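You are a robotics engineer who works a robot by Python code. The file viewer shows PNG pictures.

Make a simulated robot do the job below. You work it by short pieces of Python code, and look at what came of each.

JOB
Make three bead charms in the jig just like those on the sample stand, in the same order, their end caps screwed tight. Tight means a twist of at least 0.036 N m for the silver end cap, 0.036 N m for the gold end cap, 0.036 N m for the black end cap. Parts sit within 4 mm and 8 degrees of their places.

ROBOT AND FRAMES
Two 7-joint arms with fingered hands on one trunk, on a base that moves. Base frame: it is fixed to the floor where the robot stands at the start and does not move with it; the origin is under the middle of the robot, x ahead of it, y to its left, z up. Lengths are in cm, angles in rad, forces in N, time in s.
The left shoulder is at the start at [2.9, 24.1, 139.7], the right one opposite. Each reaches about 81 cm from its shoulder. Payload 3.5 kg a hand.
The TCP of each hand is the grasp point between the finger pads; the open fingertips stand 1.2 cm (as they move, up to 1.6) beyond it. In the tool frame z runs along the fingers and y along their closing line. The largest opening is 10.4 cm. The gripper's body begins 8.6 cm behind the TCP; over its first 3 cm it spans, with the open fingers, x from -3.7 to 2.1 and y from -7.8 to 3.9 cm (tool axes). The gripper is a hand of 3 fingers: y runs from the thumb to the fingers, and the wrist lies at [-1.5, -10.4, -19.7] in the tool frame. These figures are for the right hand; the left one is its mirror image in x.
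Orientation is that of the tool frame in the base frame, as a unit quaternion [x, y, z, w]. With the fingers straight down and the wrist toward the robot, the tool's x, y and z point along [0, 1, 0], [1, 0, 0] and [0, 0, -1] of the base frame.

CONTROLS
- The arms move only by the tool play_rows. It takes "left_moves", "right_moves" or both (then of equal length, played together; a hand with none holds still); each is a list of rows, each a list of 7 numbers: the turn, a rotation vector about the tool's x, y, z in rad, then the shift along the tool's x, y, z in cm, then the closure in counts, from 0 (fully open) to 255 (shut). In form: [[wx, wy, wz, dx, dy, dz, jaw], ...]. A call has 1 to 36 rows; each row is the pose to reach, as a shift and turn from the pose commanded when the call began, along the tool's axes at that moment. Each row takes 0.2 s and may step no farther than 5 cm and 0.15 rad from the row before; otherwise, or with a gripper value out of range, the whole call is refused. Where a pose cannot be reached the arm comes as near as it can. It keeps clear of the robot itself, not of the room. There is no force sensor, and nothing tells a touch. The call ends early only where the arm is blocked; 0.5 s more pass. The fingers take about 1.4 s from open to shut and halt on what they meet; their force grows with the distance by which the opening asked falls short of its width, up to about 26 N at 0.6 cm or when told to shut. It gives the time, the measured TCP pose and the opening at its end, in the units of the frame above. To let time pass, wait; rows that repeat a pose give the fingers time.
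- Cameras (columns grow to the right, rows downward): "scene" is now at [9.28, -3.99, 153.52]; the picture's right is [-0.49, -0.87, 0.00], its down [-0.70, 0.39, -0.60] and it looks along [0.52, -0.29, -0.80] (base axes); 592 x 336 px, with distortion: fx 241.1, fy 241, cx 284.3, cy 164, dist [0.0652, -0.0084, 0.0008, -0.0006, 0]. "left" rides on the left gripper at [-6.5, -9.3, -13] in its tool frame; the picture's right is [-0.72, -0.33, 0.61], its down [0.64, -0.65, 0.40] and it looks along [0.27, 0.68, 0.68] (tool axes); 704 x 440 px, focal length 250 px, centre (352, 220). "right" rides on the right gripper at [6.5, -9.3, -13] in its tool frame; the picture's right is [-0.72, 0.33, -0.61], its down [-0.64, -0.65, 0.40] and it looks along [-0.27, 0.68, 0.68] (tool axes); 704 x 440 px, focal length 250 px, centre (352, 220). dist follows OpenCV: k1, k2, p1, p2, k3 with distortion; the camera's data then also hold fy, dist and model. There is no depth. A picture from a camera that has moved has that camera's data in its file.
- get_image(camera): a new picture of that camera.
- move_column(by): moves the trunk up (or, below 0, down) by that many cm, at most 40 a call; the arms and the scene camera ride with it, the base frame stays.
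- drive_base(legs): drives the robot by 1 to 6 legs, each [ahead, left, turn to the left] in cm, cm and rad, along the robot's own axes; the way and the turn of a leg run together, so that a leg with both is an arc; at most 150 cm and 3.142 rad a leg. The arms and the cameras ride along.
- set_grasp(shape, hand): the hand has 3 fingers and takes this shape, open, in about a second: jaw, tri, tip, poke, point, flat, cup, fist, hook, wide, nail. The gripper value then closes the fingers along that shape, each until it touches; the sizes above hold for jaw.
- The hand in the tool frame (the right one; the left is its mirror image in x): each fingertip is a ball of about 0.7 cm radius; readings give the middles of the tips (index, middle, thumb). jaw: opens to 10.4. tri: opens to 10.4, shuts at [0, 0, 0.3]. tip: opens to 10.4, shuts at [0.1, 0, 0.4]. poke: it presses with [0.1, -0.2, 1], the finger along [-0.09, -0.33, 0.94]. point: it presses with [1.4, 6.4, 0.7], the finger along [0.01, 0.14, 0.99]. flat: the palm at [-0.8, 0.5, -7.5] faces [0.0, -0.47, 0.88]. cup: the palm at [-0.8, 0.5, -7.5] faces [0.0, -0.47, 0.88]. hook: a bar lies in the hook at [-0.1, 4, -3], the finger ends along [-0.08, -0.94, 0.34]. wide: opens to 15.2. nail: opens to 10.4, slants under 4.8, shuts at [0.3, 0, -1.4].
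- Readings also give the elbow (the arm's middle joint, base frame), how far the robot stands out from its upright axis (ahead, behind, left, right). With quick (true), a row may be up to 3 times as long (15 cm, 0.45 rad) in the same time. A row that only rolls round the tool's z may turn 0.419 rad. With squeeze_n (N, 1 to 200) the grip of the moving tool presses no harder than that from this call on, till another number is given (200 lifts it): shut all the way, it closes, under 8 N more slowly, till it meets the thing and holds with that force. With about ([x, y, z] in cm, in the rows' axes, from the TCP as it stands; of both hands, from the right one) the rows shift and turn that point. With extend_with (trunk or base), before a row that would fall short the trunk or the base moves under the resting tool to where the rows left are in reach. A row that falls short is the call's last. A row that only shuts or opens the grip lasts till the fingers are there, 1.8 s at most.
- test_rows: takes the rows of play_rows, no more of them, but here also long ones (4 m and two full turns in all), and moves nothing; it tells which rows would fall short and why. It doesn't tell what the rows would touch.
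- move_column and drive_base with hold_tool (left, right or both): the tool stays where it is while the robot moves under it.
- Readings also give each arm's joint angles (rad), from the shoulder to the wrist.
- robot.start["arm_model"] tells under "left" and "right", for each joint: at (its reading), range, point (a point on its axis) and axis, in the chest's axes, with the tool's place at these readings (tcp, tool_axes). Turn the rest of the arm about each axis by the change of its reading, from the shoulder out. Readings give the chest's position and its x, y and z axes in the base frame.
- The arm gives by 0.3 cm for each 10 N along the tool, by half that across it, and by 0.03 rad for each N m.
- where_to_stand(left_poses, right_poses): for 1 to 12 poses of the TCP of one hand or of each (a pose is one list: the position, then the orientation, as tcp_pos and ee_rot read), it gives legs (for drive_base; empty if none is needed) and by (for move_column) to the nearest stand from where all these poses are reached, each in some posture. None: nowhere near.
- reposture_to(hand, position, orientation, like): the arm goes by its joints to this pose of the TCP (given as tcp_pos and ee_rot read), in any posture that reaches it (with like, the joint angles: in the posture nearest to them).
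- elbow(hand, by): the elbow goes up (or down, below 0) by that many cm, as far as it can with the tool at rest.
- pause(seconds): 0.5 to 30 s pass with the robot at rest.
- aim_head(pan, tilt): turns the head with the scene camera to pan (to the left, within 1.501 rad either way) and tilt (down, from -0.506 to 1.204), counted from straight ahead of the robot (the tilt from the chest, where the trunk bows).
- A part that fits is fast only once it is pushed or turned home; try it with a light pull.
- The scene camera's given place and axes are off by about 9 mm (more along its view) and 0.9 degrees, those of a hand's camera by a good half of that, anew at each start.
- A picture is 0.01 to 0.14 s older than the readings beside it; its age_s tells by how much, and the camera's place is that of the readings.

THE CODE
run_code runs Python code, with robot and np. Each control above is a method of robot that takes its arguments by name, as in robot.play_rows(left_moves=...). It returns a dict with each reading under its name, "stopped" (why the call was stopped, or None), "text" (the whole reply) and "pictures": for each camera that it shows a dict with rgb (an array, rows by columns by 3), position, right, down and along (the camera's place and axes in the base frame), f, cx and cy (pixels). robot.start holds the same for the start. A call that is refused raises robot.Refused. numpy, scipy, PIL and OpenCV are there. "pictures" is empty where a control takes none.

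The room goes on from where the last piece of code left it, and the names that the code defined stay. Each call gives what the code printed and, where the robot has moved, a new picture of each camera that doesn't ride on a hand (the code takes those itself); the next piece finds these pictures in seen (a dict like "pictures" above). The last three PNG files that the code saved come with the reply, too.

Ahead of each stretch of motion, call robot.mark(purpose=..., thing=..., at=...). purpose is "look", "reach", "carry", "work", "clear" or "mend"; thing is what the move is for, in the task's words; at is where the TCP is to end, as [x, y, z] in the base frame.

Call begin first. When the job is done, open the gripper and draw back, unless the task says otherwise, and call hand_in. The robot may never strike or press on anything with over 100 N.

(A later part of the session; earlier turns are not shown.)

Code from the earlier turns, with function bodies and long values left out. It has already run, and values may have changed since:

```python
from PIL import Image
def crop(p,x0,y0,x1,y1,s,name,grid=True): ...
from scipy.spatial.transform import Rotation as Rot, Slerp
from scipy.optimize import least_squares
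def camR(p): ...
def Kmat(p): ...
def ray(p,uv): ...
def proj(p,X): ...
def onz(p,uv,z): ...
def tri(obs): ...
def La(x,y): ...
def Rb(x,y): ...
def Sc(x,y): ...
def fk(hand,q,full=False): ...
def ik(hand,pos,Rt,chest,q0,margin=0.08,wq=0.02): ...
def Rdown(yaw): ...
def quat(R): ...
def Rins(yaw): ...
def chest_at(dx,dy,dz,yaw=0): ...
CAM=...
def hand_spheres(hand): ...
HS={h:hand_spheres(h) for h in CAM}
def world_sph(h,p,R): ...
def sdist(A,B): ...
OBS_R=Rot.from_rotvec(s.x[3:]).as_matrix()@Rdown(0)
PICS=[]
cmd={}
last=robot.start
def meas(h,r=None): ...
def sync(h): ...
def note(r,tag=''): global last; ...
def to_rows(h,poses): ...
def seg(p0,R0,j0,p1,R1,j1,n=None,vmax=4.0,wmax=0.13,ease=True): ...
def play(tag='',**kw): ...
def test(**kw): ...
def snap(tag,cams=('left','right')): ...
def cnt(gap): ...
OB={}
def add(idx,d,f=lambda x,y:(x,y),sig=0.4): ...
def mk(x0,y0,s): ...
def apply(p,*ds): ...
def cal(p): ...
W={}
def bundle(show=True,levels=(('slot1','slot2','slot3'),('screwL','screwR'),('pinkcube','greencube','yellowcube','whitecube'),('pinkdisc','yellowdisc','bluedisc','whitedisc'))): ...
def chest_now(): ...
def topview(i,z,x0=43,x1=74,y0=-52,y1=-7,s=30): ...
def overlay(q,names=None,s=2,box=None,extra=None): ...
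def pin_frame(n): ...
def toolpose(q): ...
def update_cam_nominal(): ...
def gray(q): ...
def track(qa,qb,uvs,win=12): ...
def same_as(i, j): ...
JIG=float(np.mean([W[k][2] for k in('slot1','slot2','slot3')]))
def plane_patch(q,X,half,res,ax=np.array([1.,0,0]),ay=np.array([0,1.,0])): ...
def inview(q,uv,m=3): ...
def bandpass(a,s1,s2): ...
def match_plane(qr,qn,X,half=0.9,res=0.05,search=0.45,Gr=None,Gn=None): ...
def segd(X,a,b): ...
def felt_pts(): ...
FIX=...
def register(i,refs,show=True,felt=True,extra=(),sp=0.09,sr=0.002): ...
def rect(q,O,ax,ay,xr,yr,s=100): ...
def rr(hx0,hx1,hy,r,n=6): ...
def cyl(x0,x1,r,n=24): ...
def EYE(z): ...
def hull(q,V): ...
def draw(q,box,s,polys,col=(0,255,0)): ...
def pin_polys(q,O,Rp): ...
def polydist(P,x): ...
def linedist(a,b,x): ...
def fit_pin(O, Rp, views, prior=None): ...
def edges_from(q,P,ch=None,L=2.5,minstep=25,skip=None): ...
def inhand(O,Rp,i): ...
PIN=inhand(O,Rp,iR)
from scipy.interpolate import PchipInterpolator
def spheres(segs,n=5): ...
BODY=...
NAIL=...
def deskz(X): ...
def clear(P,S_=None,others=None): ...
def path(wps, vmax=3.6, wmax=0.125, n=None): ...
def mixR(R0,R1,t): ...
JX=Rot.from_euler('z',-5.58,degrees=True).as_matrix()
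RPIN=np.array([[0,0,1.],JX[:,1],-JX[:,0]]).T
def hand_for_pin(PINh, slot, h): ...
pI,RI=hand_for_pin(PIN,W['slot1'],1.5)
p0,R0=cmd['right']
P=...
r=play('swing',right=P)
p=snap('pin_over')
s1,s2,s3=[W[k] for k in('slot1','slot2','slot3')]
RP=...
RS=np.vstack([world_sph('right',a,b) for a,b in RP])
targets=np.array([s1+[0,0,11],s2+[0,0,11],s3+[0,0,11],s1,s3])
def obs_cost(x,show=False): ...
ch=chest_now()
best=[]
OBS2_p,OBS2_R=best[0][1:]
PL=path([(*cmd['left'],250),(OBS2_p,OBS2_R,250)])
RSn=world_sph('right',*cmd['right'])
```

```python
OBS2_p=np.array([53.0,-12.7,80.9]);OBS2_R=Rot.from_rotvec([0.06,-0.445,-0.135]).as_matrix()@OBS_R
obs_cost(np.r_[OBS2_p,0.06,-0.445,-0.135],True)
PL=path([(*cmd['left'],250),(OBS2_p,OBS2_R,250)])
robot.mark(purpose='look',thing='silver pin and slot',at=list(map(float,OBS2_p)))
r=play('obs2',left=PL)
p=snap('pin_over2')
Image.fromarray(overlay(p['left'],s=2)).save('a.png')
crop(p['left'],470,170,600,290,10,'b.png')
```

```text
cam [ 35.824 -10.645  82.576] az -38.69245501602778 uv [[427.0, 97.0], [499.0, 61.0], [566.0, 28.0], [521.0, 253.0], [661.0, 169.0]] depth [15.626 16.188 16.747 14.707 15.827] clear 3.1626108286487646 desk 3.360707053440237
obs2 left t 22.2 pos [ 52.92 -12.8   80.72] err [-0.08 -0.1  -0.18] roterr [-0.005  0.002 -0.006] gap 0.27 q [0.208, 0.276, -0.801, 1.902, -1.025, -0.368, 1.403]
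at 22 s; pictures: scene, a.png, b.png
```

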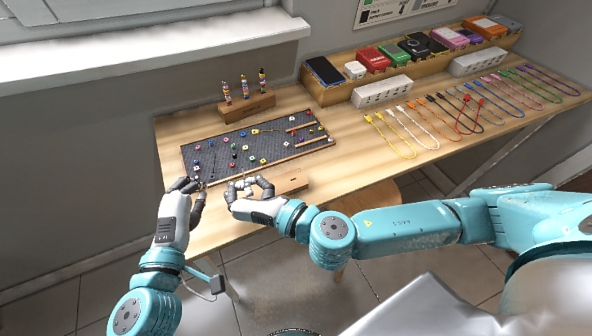

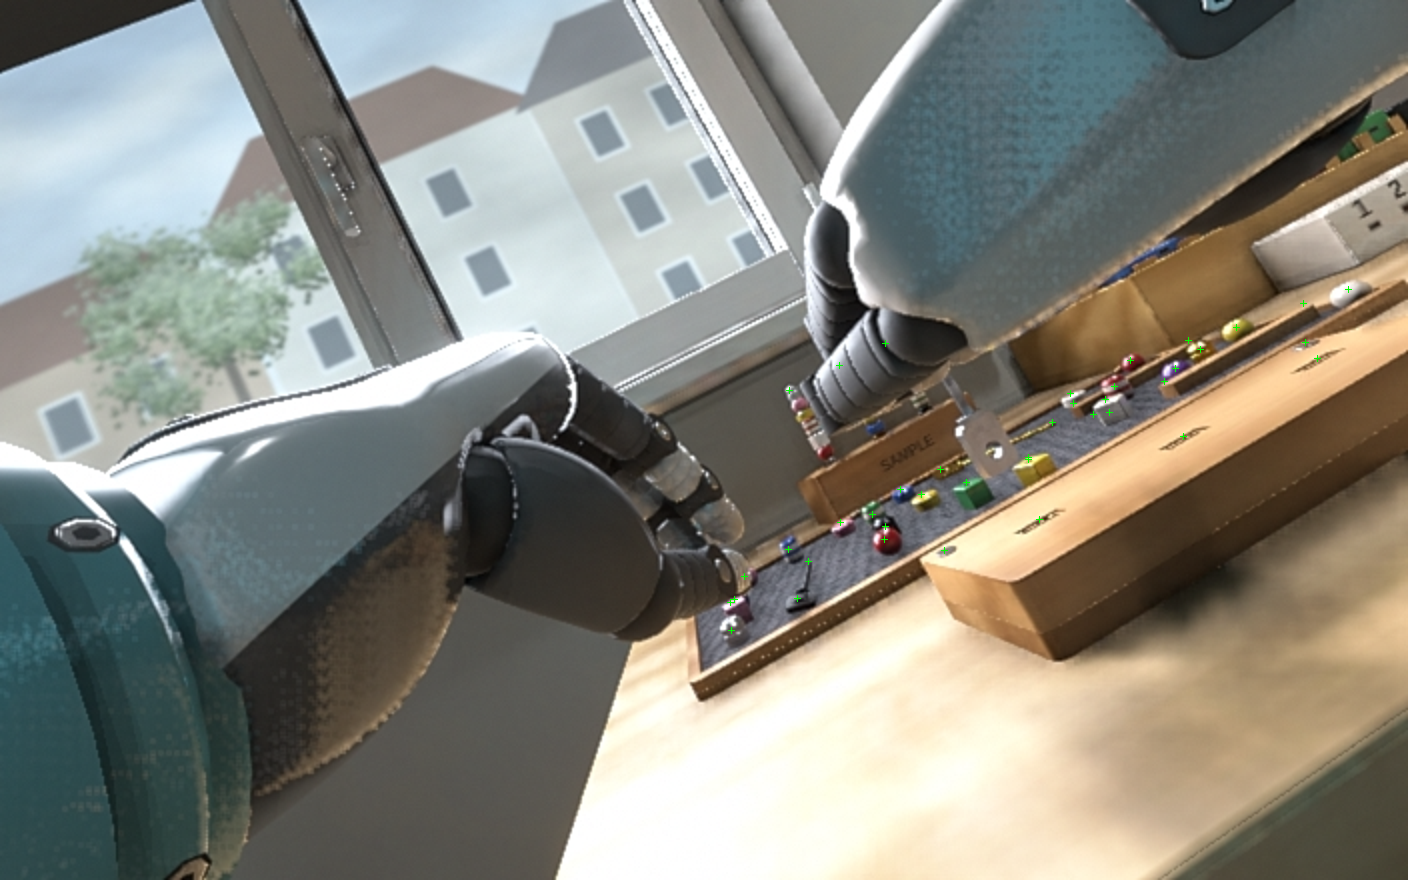

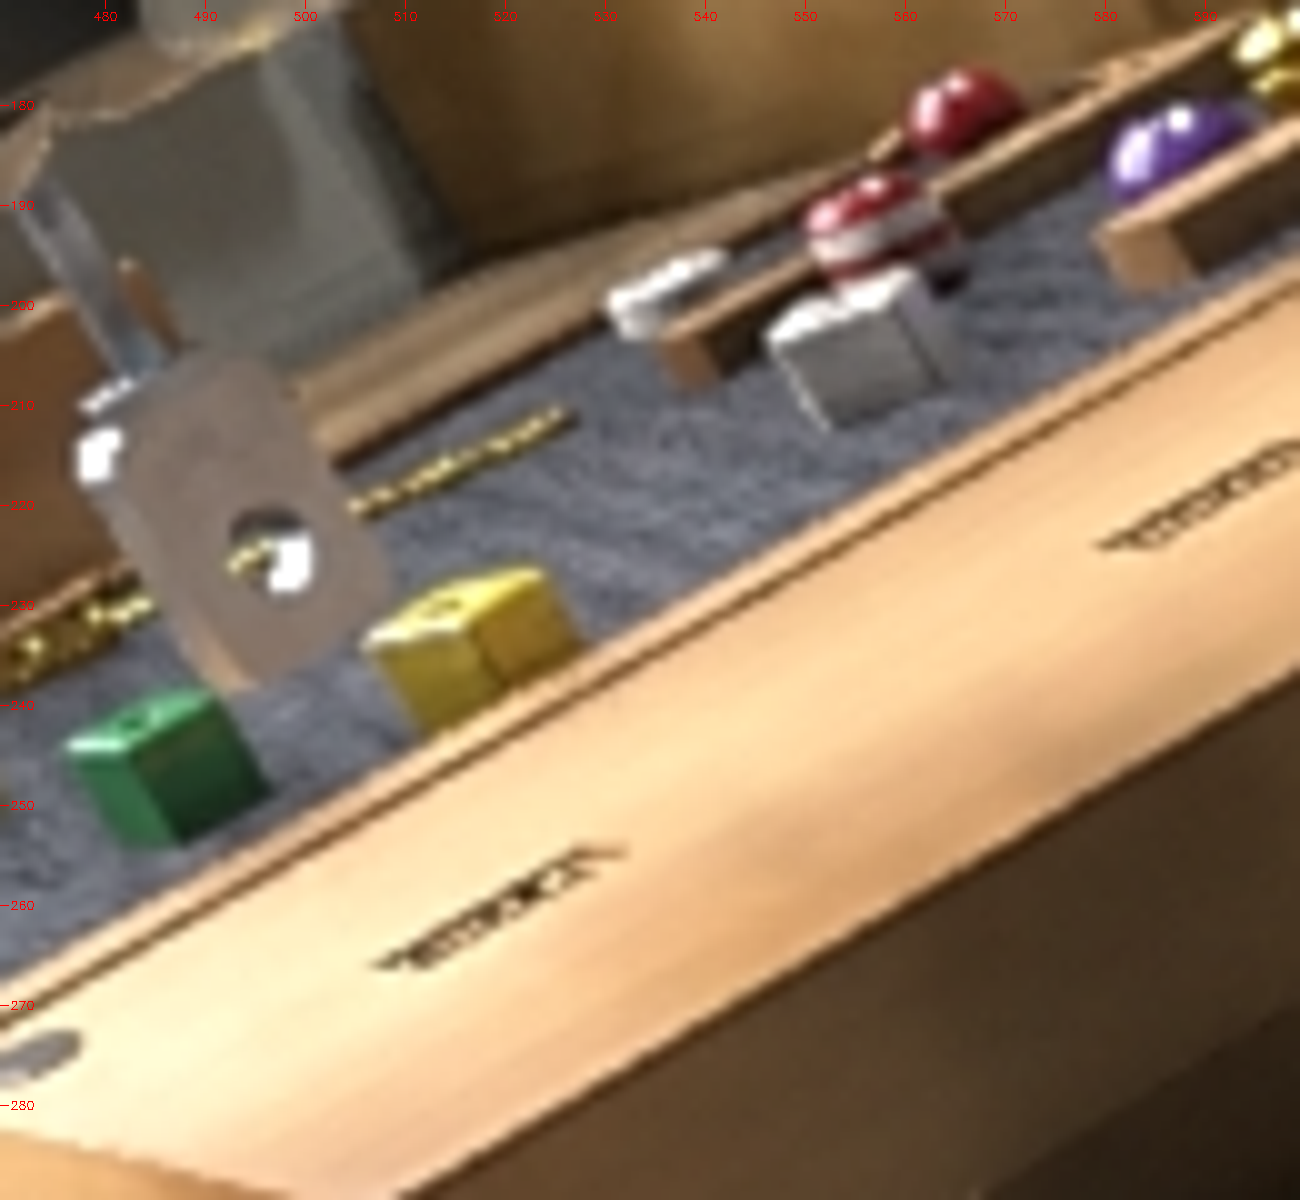

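```python
iL,iR=p['left']['idx'],p['right']['idx'];print(iL,iR)
def slotpoly(q,k,hx=0.25,hy=0.8,dz=0): return proj(q,W[k]+np.array([[hx,hy,dz],[hx,-hy,dz],[-hx,-hy,dz],[-hx,hy,dz]])@JX.T)
crop(p['left'],560,135,704,245,10,'a.png')
crop(p['left'],350,235,500,345,9,'b.png')
A=[draw(cal(iR),b,12,[slotpoly(cal(iR),k)]) for k,b in (('slot1',(247,190,287,230)),('slot2',(180,272,220,312)),('slot3',(68,400,108,440)))]
B_=[draw(cal(iR),b,12,[]) for k,b in (('slot1',(247,190,287,230)),('slot2',(180,272,220,312)),('slot3',(68,400,108,440)))]
Image.fromarray(np.vstack([np.hstack(A),np.hstack(B_)])).save('c.png')
```

```text
20 21
at 22 s; pictures: a.png, b.png, c.png
```

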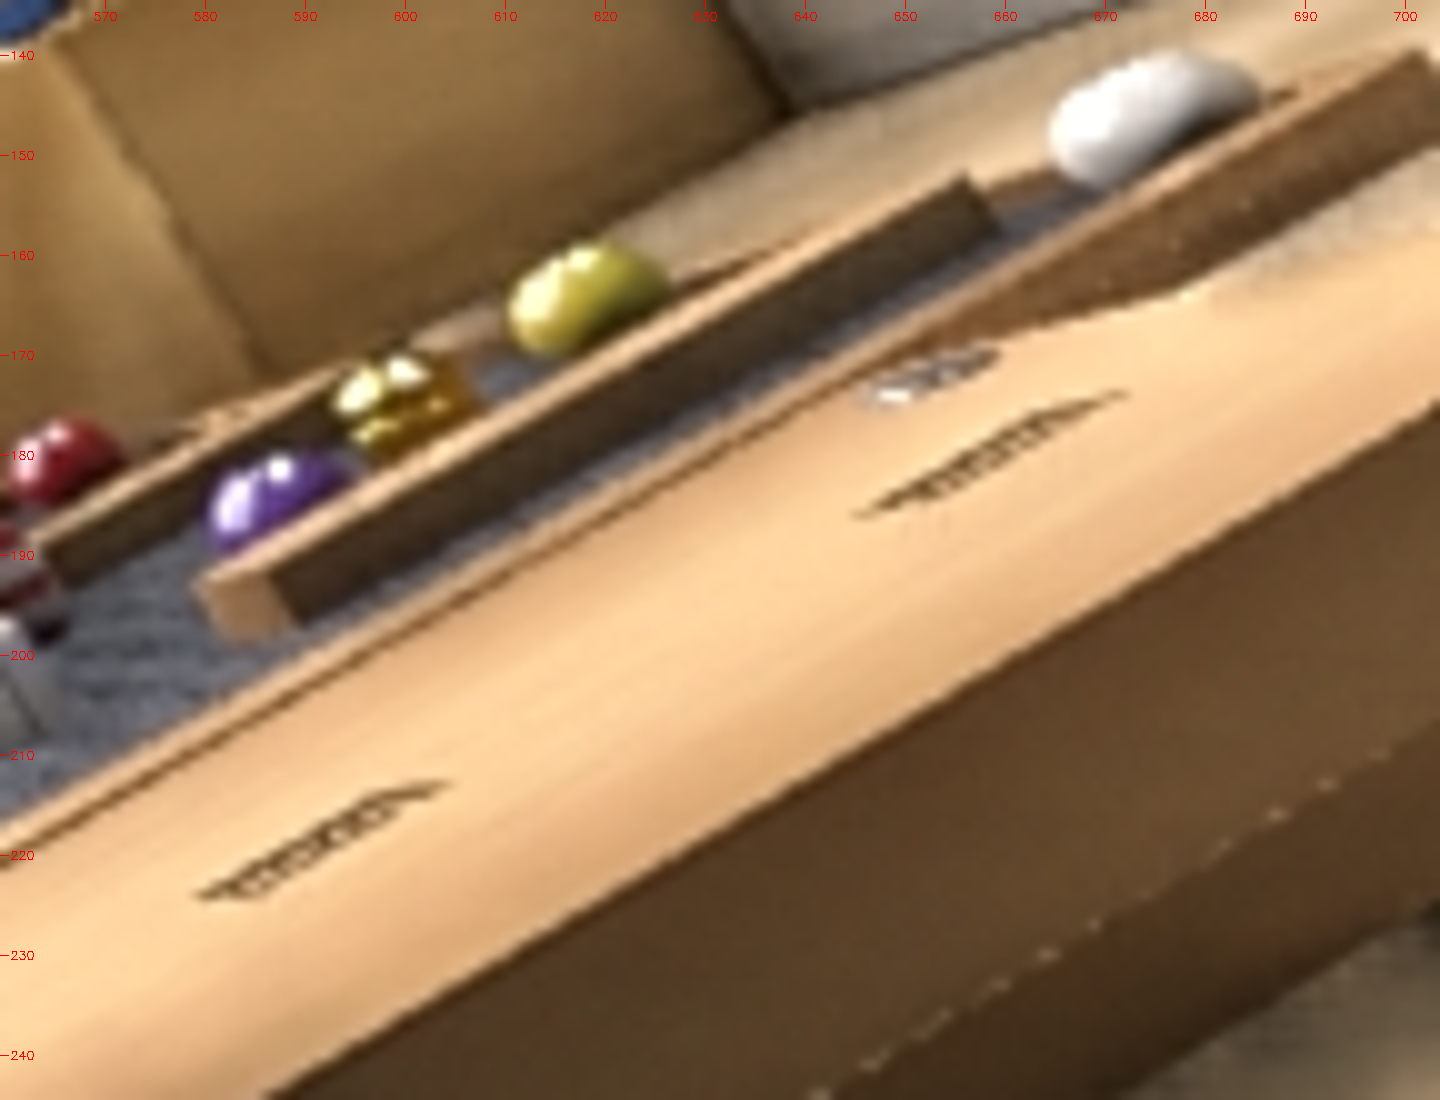

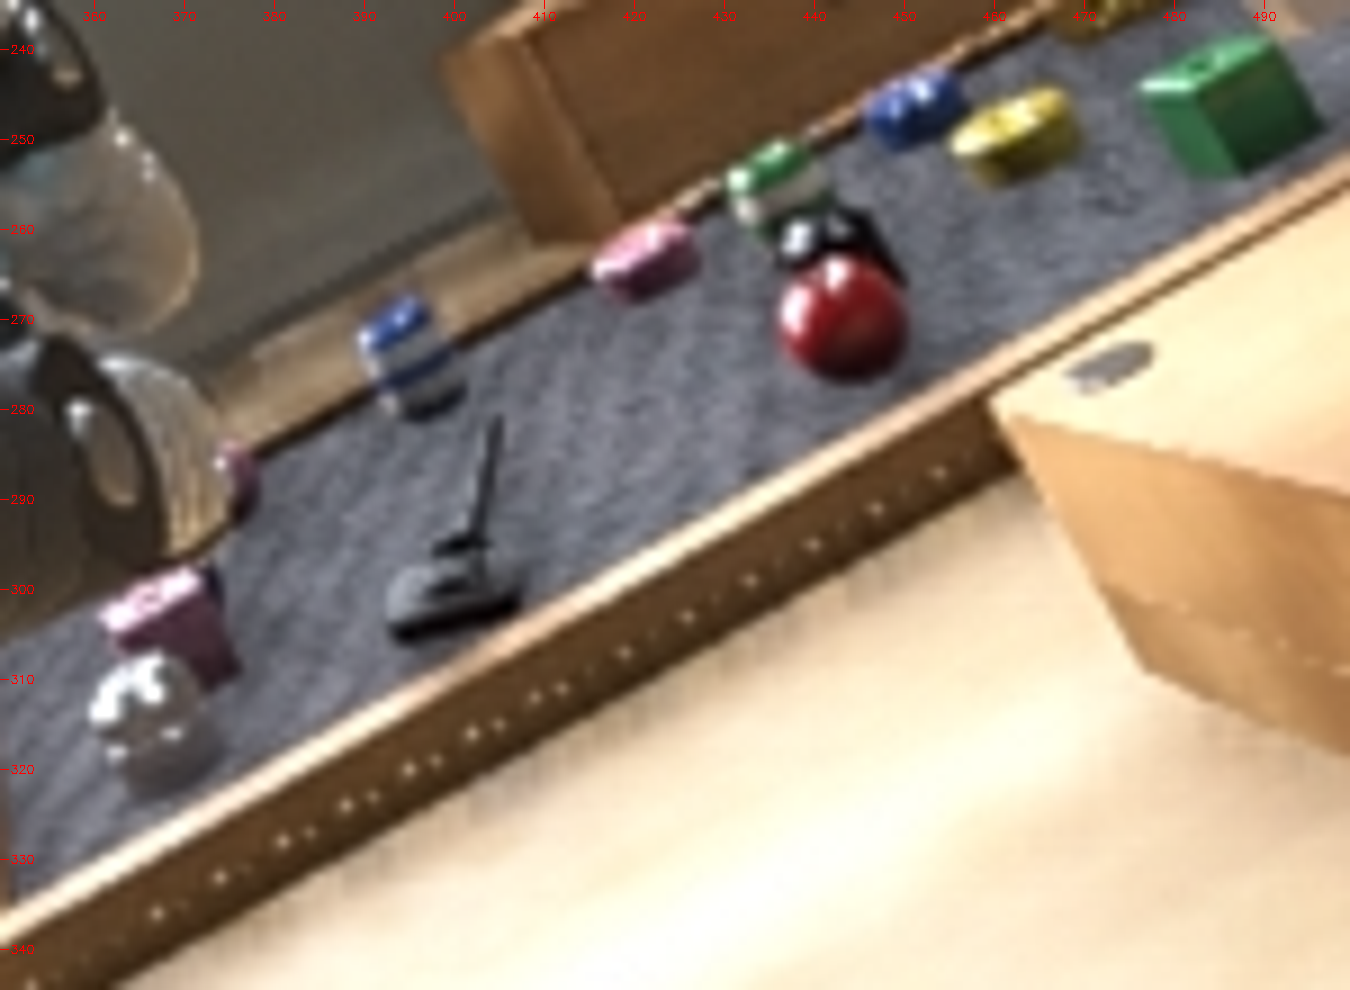

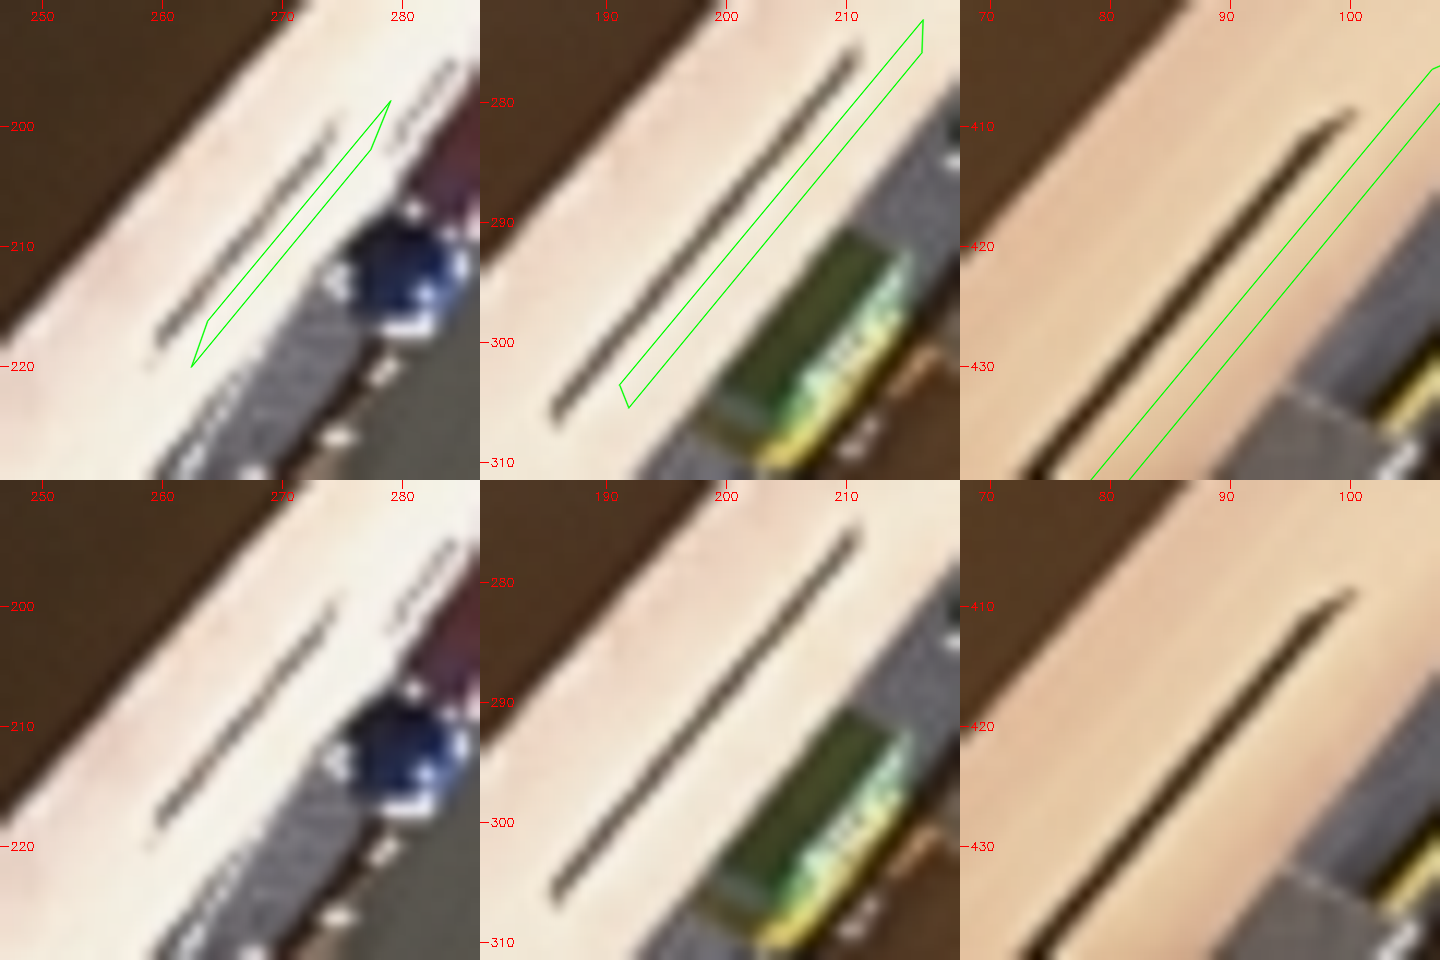

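```python
add(20,dict(slot1=(500,908.5),greencube=(135,721),yellowcube=(443,606),goldtip=(575,412),whitedisc=(665,277),d1a=(678,337),d2a=(1133,226)),mk(470,170,10),0.3)
add(20,dict(slot2=(321,840),slot3=(990,455),screwR=(928,374)),mk(560,135,10),0.3)
add(20,dict(screwL=(1110,366),pinkcube=(152,598),blacktip=(497,415),pinkdisc=(638,245),bluedisc=(910,93),yellowdisc=(1008,118),redround1=(843,318),bluestripe=(411,358)),mk(350,235,9),0.4)
add(21,dict(slot1=(241.5,243)),mk(247,190,12),0.3);add(21,dict(slot2=(227,236.5)),mk(180,272,12),0.3)
add(21,dict(blueround=(362,382),pinkround=(250,577),bluestripe=(138,775)),mk(240,170,9),0.5)
add(21,dict(s1top=(1022,627),s2top=(812,1006)),mk(160,290,9),0.5)
add(13,dict(s1top=(680,192),s2top=(958,608),s3top=(1225,1005)),mk(410,40,8),0.5)
for i,j in ((13,11),(17,11)):
    Gr=np.log(gray(PICS[j])+10);Gn=np.log(gray(PICS[i])+10)
    for k,h in FIX.items():
        if j in OB[k]:
            m=match_plane(cal(j),cal(i),W[k],half=h,Gr=Gr,Gn=Gn)
            if m and m[1]>0.8: add(i,{k:m[0]+OB[k][j][0]-proj(cal(j),W[k])},sig=0.3)
LV=(('slot1','slot2','slot3'),('screwL','screwR'),('pinkcube','greencube','yellowcube','whitecube','whitecube2'),('pinkdisc','yellowdisc','bluedisc','whitedisc'),('d1a','d1b','d2a','d2b'),('s1top','s2top','s3top'))
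W_old={k:v.copy() for k,v in W.items()}
bundle(levels=LV)
print('shift',np.mean([W[k]-W_old[k] for k in W],0))
```

```text
cost 188.2866718662779 499
left [-0.041 -0.491 -0.337] [-1.877 -4.527 -7.253] +- [0.113 0.113 0.114] [1.928 1.993 1.585]
right [0.347 0.11  0.071] [-7.964  3.84   6.175] +- [0.085 0.101 0.113] [1.823 1.717 1.826]
scene [ 0.382 -0.057  0.724] [-3.12  10.924 -2.222] +- [0.506 0.465 0.409] [5.167 5.66  4.848]
view 0 scene [ 0.006 -0.001  0.011] [-0.123  0.386 -0.088]
view 1 left [-0.031 -0.04   0.015] [ 0.684 -0.818 -1.71 ]
view 2 right [ 0.022  0.059 -0.067] [-1.26  -0.806  0.677]
view 3 left [0.048 0.044 0.031] [-0.631  0.642  1.059]
view 4 right [0.014 0.029 0.009] [-0.594  0.279  0.019]
view 5 left [-0.008  0.004 -0.027] [-0.474  2.188  0.149]
view 6 right [-0.035  0.017 -0.028] [-0.127  0.087 -0.207]
view 10 left [ 0.017 -0.018  0.033] [-0.98  -0.193  0.404]
view 11 right [0.04  0.022 0.098] [0.096 0.027 0.433]
view 13 right [ 0.072 -0.018 -0.094] [ 1.058  0.694 -0.661]
view 17 right [-0.095 -0.11   0.05 ] [ 0.196 -0.053  0.149]
view 20 left [-0.028 -0.01  -0.073] [ 1.219 -2.355 -0.704]
view 21 right [-0.008 -0.009  0.035] [-0.135  0.174  0.202]
slot1 [ 49.198 -21.506  77.35 ] [0.098 0.113 0.091] [(1, 0.3), (2, 0.1), (0, 0.5), (3, 0.2), (4, 0.3), (6, 0.3), (5, 0.7), (10, 0.2), (20, 0.1), (21, 0.0)]
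slot2 [ 48.653 -26.98   77.353] [0.1   0.108 0.09 ] [(1, 0.3), (2, 0.3), (0, 0.3), (3, 0.4), (4, 0.0), (6, 0.1), (5, 0.5), (11, 0.2), (10, 0.1), (20, 0.1), (21, 0.0)]
slot3 [ 48.11  -32.434  77.352] [0.103 0.107 0.091] [(1, 0.2), (2, 0.1), (0, 0.2), (3, 0.2), (4, 0.5), (6, 0.3), (5, 0.5), (11, 0.1), (10, 0.2), (20, 0.1)]
screwL [ 51.094 -19.387  77.392] [0.102 0.114 0.092] [(1, 0.8), (2, 0.4), (0, 0.2), (3, 0.3), (4, 0.0), (6, 0.1), (5, 0.5), (10, 0.2), (20, 0.2)]
screwR [ 49.564 -34.869  77.403] [0.104 0.108 0.091] [(1, 0.1), (2, 0.1), (0, 0.1), (3, 0.0), (4, 0.2), (5, 0.1), (11, 0.1), (10, 0.3), (20, 0.2)]
pinkcube [ 62.815 -13.568  76.853] [0.111 0.129 0.094] [(1, 0.2), (2, 0.3), (0, 0.2), (3, 0.2), (4, 0.1), (6, 0.3), (11, 0.1), (20, 0.2), (17, 0.1)]
greencube [ 59.108 -26.698  76.858] [0.107 0.114 0.093] [(1, 0.2), (2, 0.2), (0, 0.1), (3, 0.1), (4, 0.1), (6, 0.2), (5, 1.0), (11, 0.1), (10, 0.3), (20, 0.3), (13, 0.1), (17, 0.1)]
yellowcube [ 56.955 -28.75   76.854] [0.106 0.112 0.093] [(1, 0.1), (2, 0.3), (0, 0.1), (3, 0.2), (4, 0.2), (6, 0.1), (5, 0.7), (11, 0.1), (10, 0.2), (20, 0.6), (13, 0.2), (17, 0.1)]
whitecube [ 56.569 -33.731  76.854] [0.114 0.116 0.095] [(1, 0.2), (2, 0.2), (0, 0.1), (3, 0.1), (4, 0.1), (5, 0.1)]
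pinkdisc [ 68.687 -23.284  76.437] [0.123 0.125 0.099] [(1, 0.2), (2, 0.4), (0, 0.2), (3, 0.2), (4, 0.1), (6, 0.3), (11, 0.2), (20, 0.2), (13, 0.1), (17, 0.1)]
yellowdisc [ 63.566 -26.746  76.436] [0.114 0.118 0.097] [(1, 0.2), (2, 0.3), (0, 0.0), (3, 0.2), (4, 0.2), (6, 0.1), (5, 0.6), (11, 0.2), (10, 0.2), (20, 0.2), (13, 0.1), (17, 0.0)]
bluedisc [ 68.339 -28.235  76.439] [0.124 0.122 0.099] [(1, 0.2), (2, 0.3), (0, 0.3), (3, 0.4), (4, 0.2), (6, 0.1), (5, 0.7), (11, 0.2), (20, 0.1), (13, 0.2), (17, 0.0)]
whitedisc [ 67.201 -43.296  76.439] [0.139 0.13  0.1  ] [(1, 0.1), (2, 0.2), (0, 0.1), (3, 0.2), (10, 0.7), (20, 0.2)]
blackeye [ 58.97  -16.023  76.282] [0.108 0.126 0.101] [(1, 0.5), (2, 0.1), (0, 0.1), (3, 0.3), (4, 0.3), (6, 0.0), (11, 0.1), (13, 0.1), (17, 0.1)]
silvereye [ 59.181 -30.672  76.296] [0.113 0.114 0.104] [(1, 0.3), (2, 0.5), (3, 0.4), (4, 0.1), (6, 0.1), (11, 0.2), (10, 0.2)]
goldeye [ 67.782 -31.385  76.325] [0.136 0.122 0.115] [(1, 0.4), (2, 0.3), (0, 0.7), (3, 0.2), (4, 0.2), (11, 0.2), (10, 0.5)]
blacktip [ 66.043 -19.282  75.884] [0.119 0.126 0.102] [(1, 0.2), (2, 0.1), (0, 0.3), (3, 0.4), (4, 0.2), (6, 0.0), (5, 0.3), (11, 0.1), (20, 0.2)]
silvertip [ 61.612 -38.139  75.833] [0.134 0.128 0.119] [(1, 0.4), (2, 0.6), (3, 0.8), (4, 0.4), (5, 1.6), (10, 0.6)]
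goldtip [ 65.137 -38.747  75.847] [0.129 0.122 0.108] [(1, 0.6), (2, 0.2), (3, 0.4), (4, 0.5), (5, 0.7), (11, 0.1), (10, 0.2), (20, 0.5)]
redround1 [ 59.659 -21.567  76.368] [0.111 0.12  0.098] [(1, 0.6), (2, 0.5), (3, 0.3), (4, 0.4), (6, 0.1), (5, 0.2), (11, 0.3), (20, 0.2)]
redround2 [ 66.741 -48.905  76.417] [0.175 0.17  0.141] [(1, 0.4), (2, 0.4), (3, 0.2), (5, 0.1), (10, 0.1), (11, 0.2)]
blueround [ 65.133 -14.013  76.283] [0.128 0.139 0.11 ] [(1, 0.6), (2, 0.4), (3, 0.5), (4, 0.2), (6, 0.1), (11, 0.3), (21, 0.4)]
pinkround [ 69.521 -15.805  76.267] [0.141 0.138 0.113] [(1, 0.8), (2, 0.4), (3, 0.3), (4, 0.1), (6, 0.2), (5, 0.6), (11, 0.3), (21, 0.6)]
purpleround [ 58.622 -41.292  76.496] [0.153 0.152 0.199] [(1, 0.1), (2, 0.3), (3, 0.1), (4, 0.3), (11, 0.1)]
yellowround [ 59.722 -48.338  76.364] [0.134 0.143 0.122] [(1, 0.5), (2, 0.3), (3, 0.4), (4, 0.1), (5, 0.1), (10, 0.2), (11, 0.2)]
whiteround [ 54.736 -48.247  76.465] [0.163 0.179 0.206] [(1, 0.3), (2, 0.3), (3, 0.2), (4, 0.2)]
bluestripe [ 69.078 -19.349  76.603] [0.133 0.13  0.104] [(1, 0.8), (2, 0.6), (3, 0.4), (4, 0.3), (6, 0.1), (5, 0.3), (11, 0.4), (20, 0.2), (21, 0.5)]
greenstripe [ 65.233 -24.148  76.562] [0.154 0.128 0.145] [(1, 0.6), (2, 0.7), (3, 0.3), (4, 0.1), (6, 0.1), (11, 0.3)]
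redstripe [ 61.719 -40.694  76.572] [0.147 0.143 0.124] [(1, 0.3), (2, 0.8), (3, 0.1), (4, 0.3), (5, 0.2), (10, 0.2)]
silvercap [ 60.249 -12.715  76.223] [0.117 0.139 0.116] [(1, 1.1), (2, 0.7), (3, 0.3), (4, 0.4), (6, 0.2), (11, 0.2)]
blackcap [ 62.326 -23.156  76.256] [0.136 0.127 0.136] [(1, 0.3), (2, 0.1), (3, 0.1), (4, 0.3), (6, 0.1), (11, 0.1)]
goldcap [ 59.993 -45.484  76.309] [0.134 0.138 0.122] [(1, 0.2), (2, 0.4), (3, 0.2), (4, 0.5), (5, 0.3), (10, 0.3), (11, 0.3)]
d1a [ 63.653 -39.369  76.433] [0.141 0.137 0.101] [(1, 0.5), (2, 0.5), (3, 0.5), (4, 0.7), (10, 0.1), (20, 0.4)]
d1b [ 62.619 -48.733  76.441] [0.138 0.135 0.102] [(1, 0.9), (2, 0.8), (3, 0.2), (4, 0.5), (11, 0.3)]
d2a [ 57.424 -38.63   76.444] [0.116 0.118 0.099] [(1, 0.1), (2, 0.6), (3, 0.8), (4, 0.6), (10, 1.0), (11, 0.7), (20, 0.2)]
d2b [ 56.398 -48.045  76.44 ] [0.144 0.139 0.102] [(1, 0.0), (2, 0.7), (3, 0.3), (4, 0.5)]
s1top [ 77.752 -28.552  86.853] [0.199 0.135 0.101] [(1, 0.4), (2, 0.7), (5, 0.9), (3, 0.5), (21, 0.1), (13, 0.3)]
s2top [ 77.883 -34.046  86.856] [0.204 0.137 0.102] [(1, 0.4), (2, 0.8), (5, 0.8), (3, 0.2), (21, 0.2), (13, 0.2)]
s3top [ 78.074 -39.488  86.858] [0.223 0.149 0.103] [(1, 0.4), (2, 0.4), (5, 0.7), (3, 0.2), (13, 0.1)]
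whitecube2 [ 59.147 -36.791  76.85 ] [0.136 0.136 0.095] [(11, 1.1), (10, 0.2)]
shift [ 0.07  -0.229 -0.064]
at 22 s; pictures: none, as the robot has not moved
```

```python
JIG=float(np.mean([W[k][2] for k in('slot1','slot2','slot3')]));MAT=75.68
yawJ=-np.degrees(np.arctan2(*(W['slot1']-W['slot3'])[[0,1]]));JX=Rot.from_euler('z',yawJ,degrees=True).as_matrix();RPIN=np.array([[0,0,1.],JX[:,1],-JX[:,0]]).T
update_cam_nominal()
fr=mk(240,170,9);fl=mk(470,170,10)
vr=dict(eye=fr(557,578),edge=[fr(*z) for z in[(560,464),(640,512),(712,562),(480,495),(445,548),(470,655),(560,712),(700,655),(670,705)]],rod=[fr(*z) for z in[(770,716),(880,785),(1160,958),(1210,990)]])
vl=dict(eye=fl(272,548),edge=[fl(*z) for z in[(100,505),(150,595),(195,675),(290,668),(350,636),(375,530),(325,445),(285,378)]],rod=[fl(45,215),fl(135,360)])
tp,tR=toolpose(iR);O,Rp=fit_pin(tp+tR@PIN[0],tR@PIN[1],[(cal(iR),vr),(cal(iL),vl)])
def pin_report(O,Rp,slot):
    b=O-0.7*Rp[:,0];print('plate end rel slot (jig axes)',JX.T@(b-W[slot]),'tilt rotvec deg (jig axes)',np.degrees(JX.T@Rot.from_matrix(Rp@RPIN.T).as_rotvec()))
pin_report(O,Rp,'slot1');PIN=inhand(O,Rp,iR);print('tcp cam',tp,'cmd',cmd['right'][0],Rot.from_matrix(tR@cmd['right'][1].T).as_rotvec())
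Image.fromarray(draw(cal(iR),(250,195,380,295),11,pin_polys(cal(iR),O,Rp)+[slotpoly(cal(iR),'slot1')])).save('a.png')
Image.fromarray(draw(cal(iL),(460,180,545,275),13,pin_polys(cal(iL),O,Rp)+[slotpoly(cal(iL),'slot1')])).save('b.png')
Image.fromarray(draw(cal(iL),(390,80,430,120),13,pin_polys(cal(iL),O,Rp))).save('c.png')
```

```text
left [ -6.575  -9.359 -13.134] [0.062 0.108 0.076]
right [  6.574  -9.349 -13.084] [0.089 0.11  0.07 ]
fit cost 9.6 sd [0.014 0.008 0.009] [2.4   0.707 0.363] dil [0.428 0.056]
plate end rel slot (jig axes) [0.291 0.006 1.778] tilt rotvec deg (jig axes) [-1.155  0.642  4.036]
in hand eye [ 3.694 -0.325 -0.397] axes [[-0.985, 0.02, -0.171], [0.049, 0.984, -0.168], [0.165, -0.174, -0.971]] rod at fingers [ 0.35  -0.259 -0.977] along 3.39
tcp cam [ 50.594 -21.403  83.39 ] cmd [ 50.479 -21.327  83.257] [-0.003  0.002  0.003]
at 22 s; pictures: a.png, b.png, c.png
```

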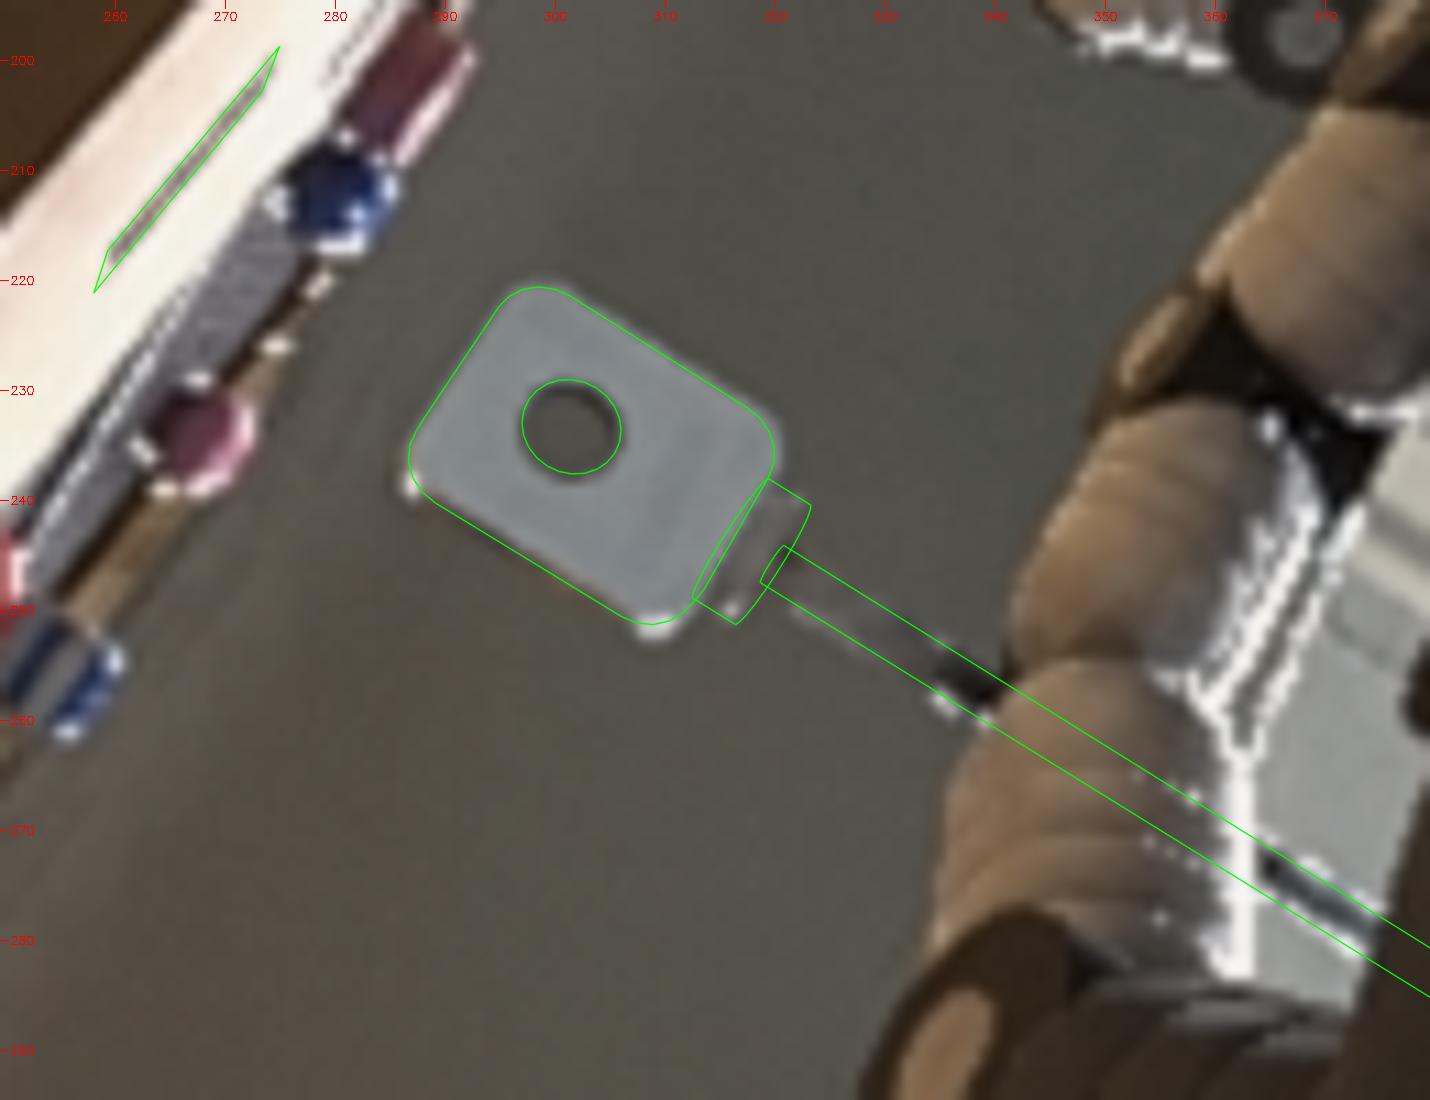

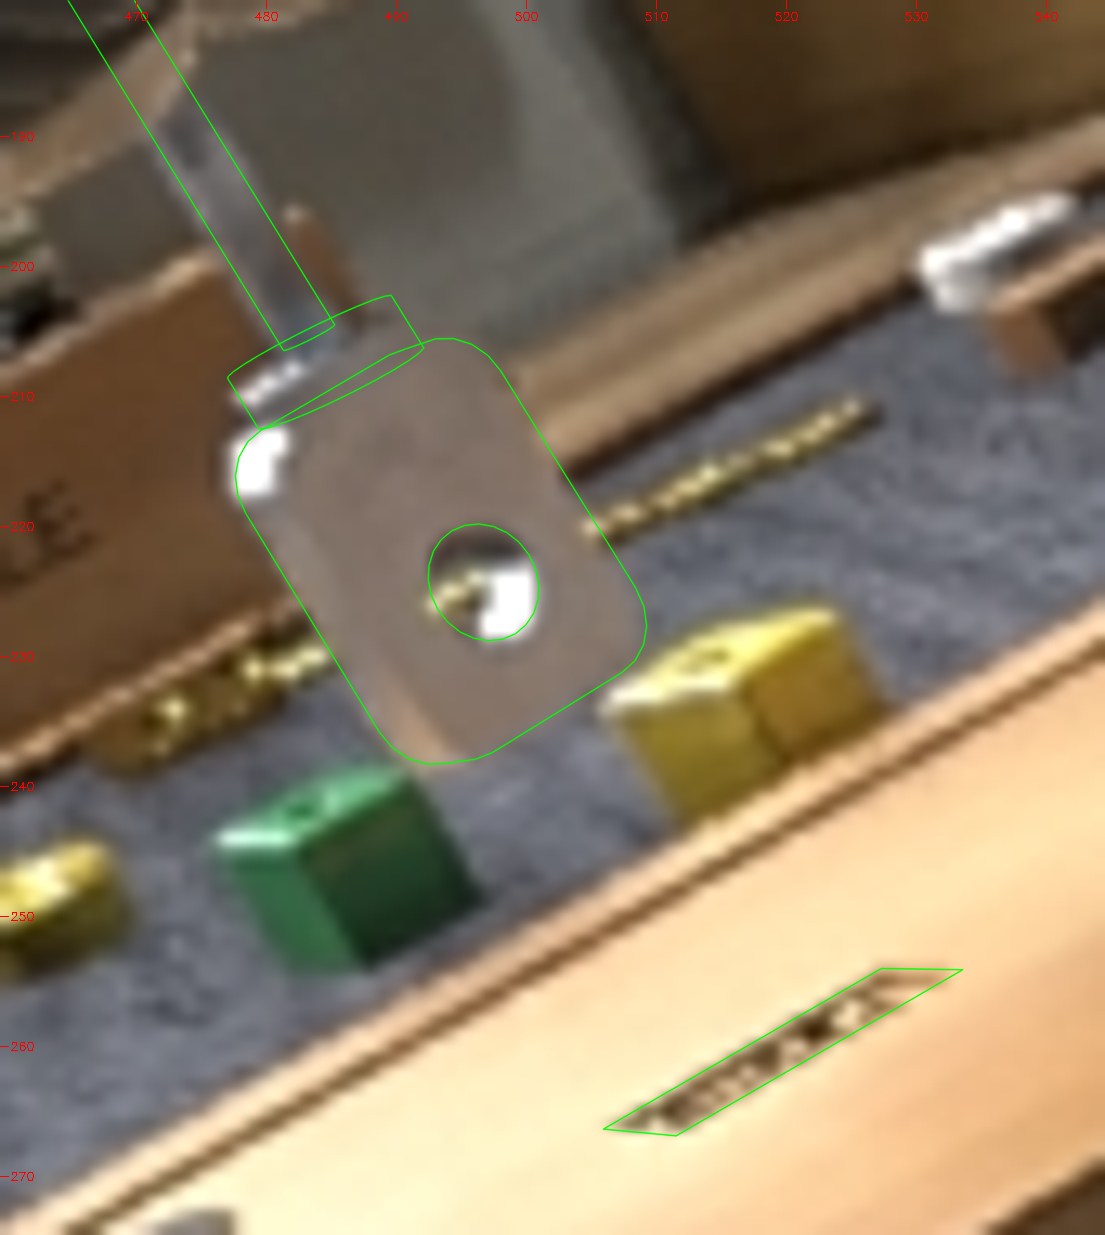

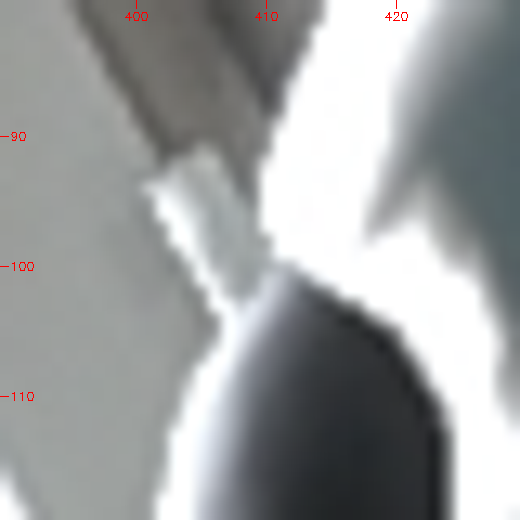

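```python
RODR=0.145;ROD=cyl(1.38,7.8,RODR)
def move_pin_to(O,Rp,slot,h,dxy=(0,0),gain=1.0):
    dR=Rot.from_rotvec(Rot.from_matrix(RPIN@Rp.T).as_rotvec()*gain).as_matrix();b=O-0.7*Rp[:,0]
    bt=np.array([W[slot][0],W[slot][1],JIG+h])+JX@np.array([dxy[0],dxy[1],0])
    p0,R0=cmd['right'];return bt+dR@(p0-b),dR@R0
cmd['right']=(cmd['right'][0]+[0.08,-0.05,0.06],cmd['right'][1])
p1,R1=move_pin_to(O,Rp,'slot1',0.3)
P=seg(*cmd['right'],255,p1,R1,255,n=3);print(clear(P))
r=play('lower',right=P);print(r['right_fingertips'])
p=snap('pin_near');iL,iR=p['left']['idx'],p['right']['idx']
def pin_pred(i): tp,tR=toolpose(i);return tp+tR@PIN[0],tR@PIN[1]
same_as(iL,20);print(track(PICS[20],PICS[iL],[proj(cal(20),W[k]) for k in ('slot2','slot3','screwL','screwR','blackeye','silvercap','whiteround')],9))
Image.fromarray(draw(cal(iR),(255,195,355,285),14,pin_polys(cal(iR),*pin_pred(iR))+[slotpoly(cal(iR),'slot1')])).save('a.png')
Image.fromarray(draw(cal(iL),(470,195,550,280),15,[slotpoly(cal(iL),'slot1')])).save('b.png')
Image.fromarray(overlay(p['right'],s=2)).save('c.png')
```

```text
[[4.7 3.9 3.5]
 [4.1 4.1 4. ]]
lower right t 23.3 pos [ 50.26 -21.49  81.63] err [ 0.041  0.017 -0.225] roterr [-0.002  0.002  0.001] gap 0.02 q [0.346, 0.728, -1.131, 2.21, -0.965, -0.852, -0.007]
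[[0.46, 0.32, -1.36], [-0.85, -0.27, -5.61], [0.27, -0.76, -1.5]]
[[1.72  0.112 0.983]
 [1.545 0.3   0.99 ]
 [0.541 0.358 0.992]
 [1.406 0.23  0.997]
 [0.503 0.047 0.989]
 [0.359 0.137 0.989]
 [0.964 1.537 0.731]]
at 23 s; pictures: scene, a.png, b.png, c.png
```

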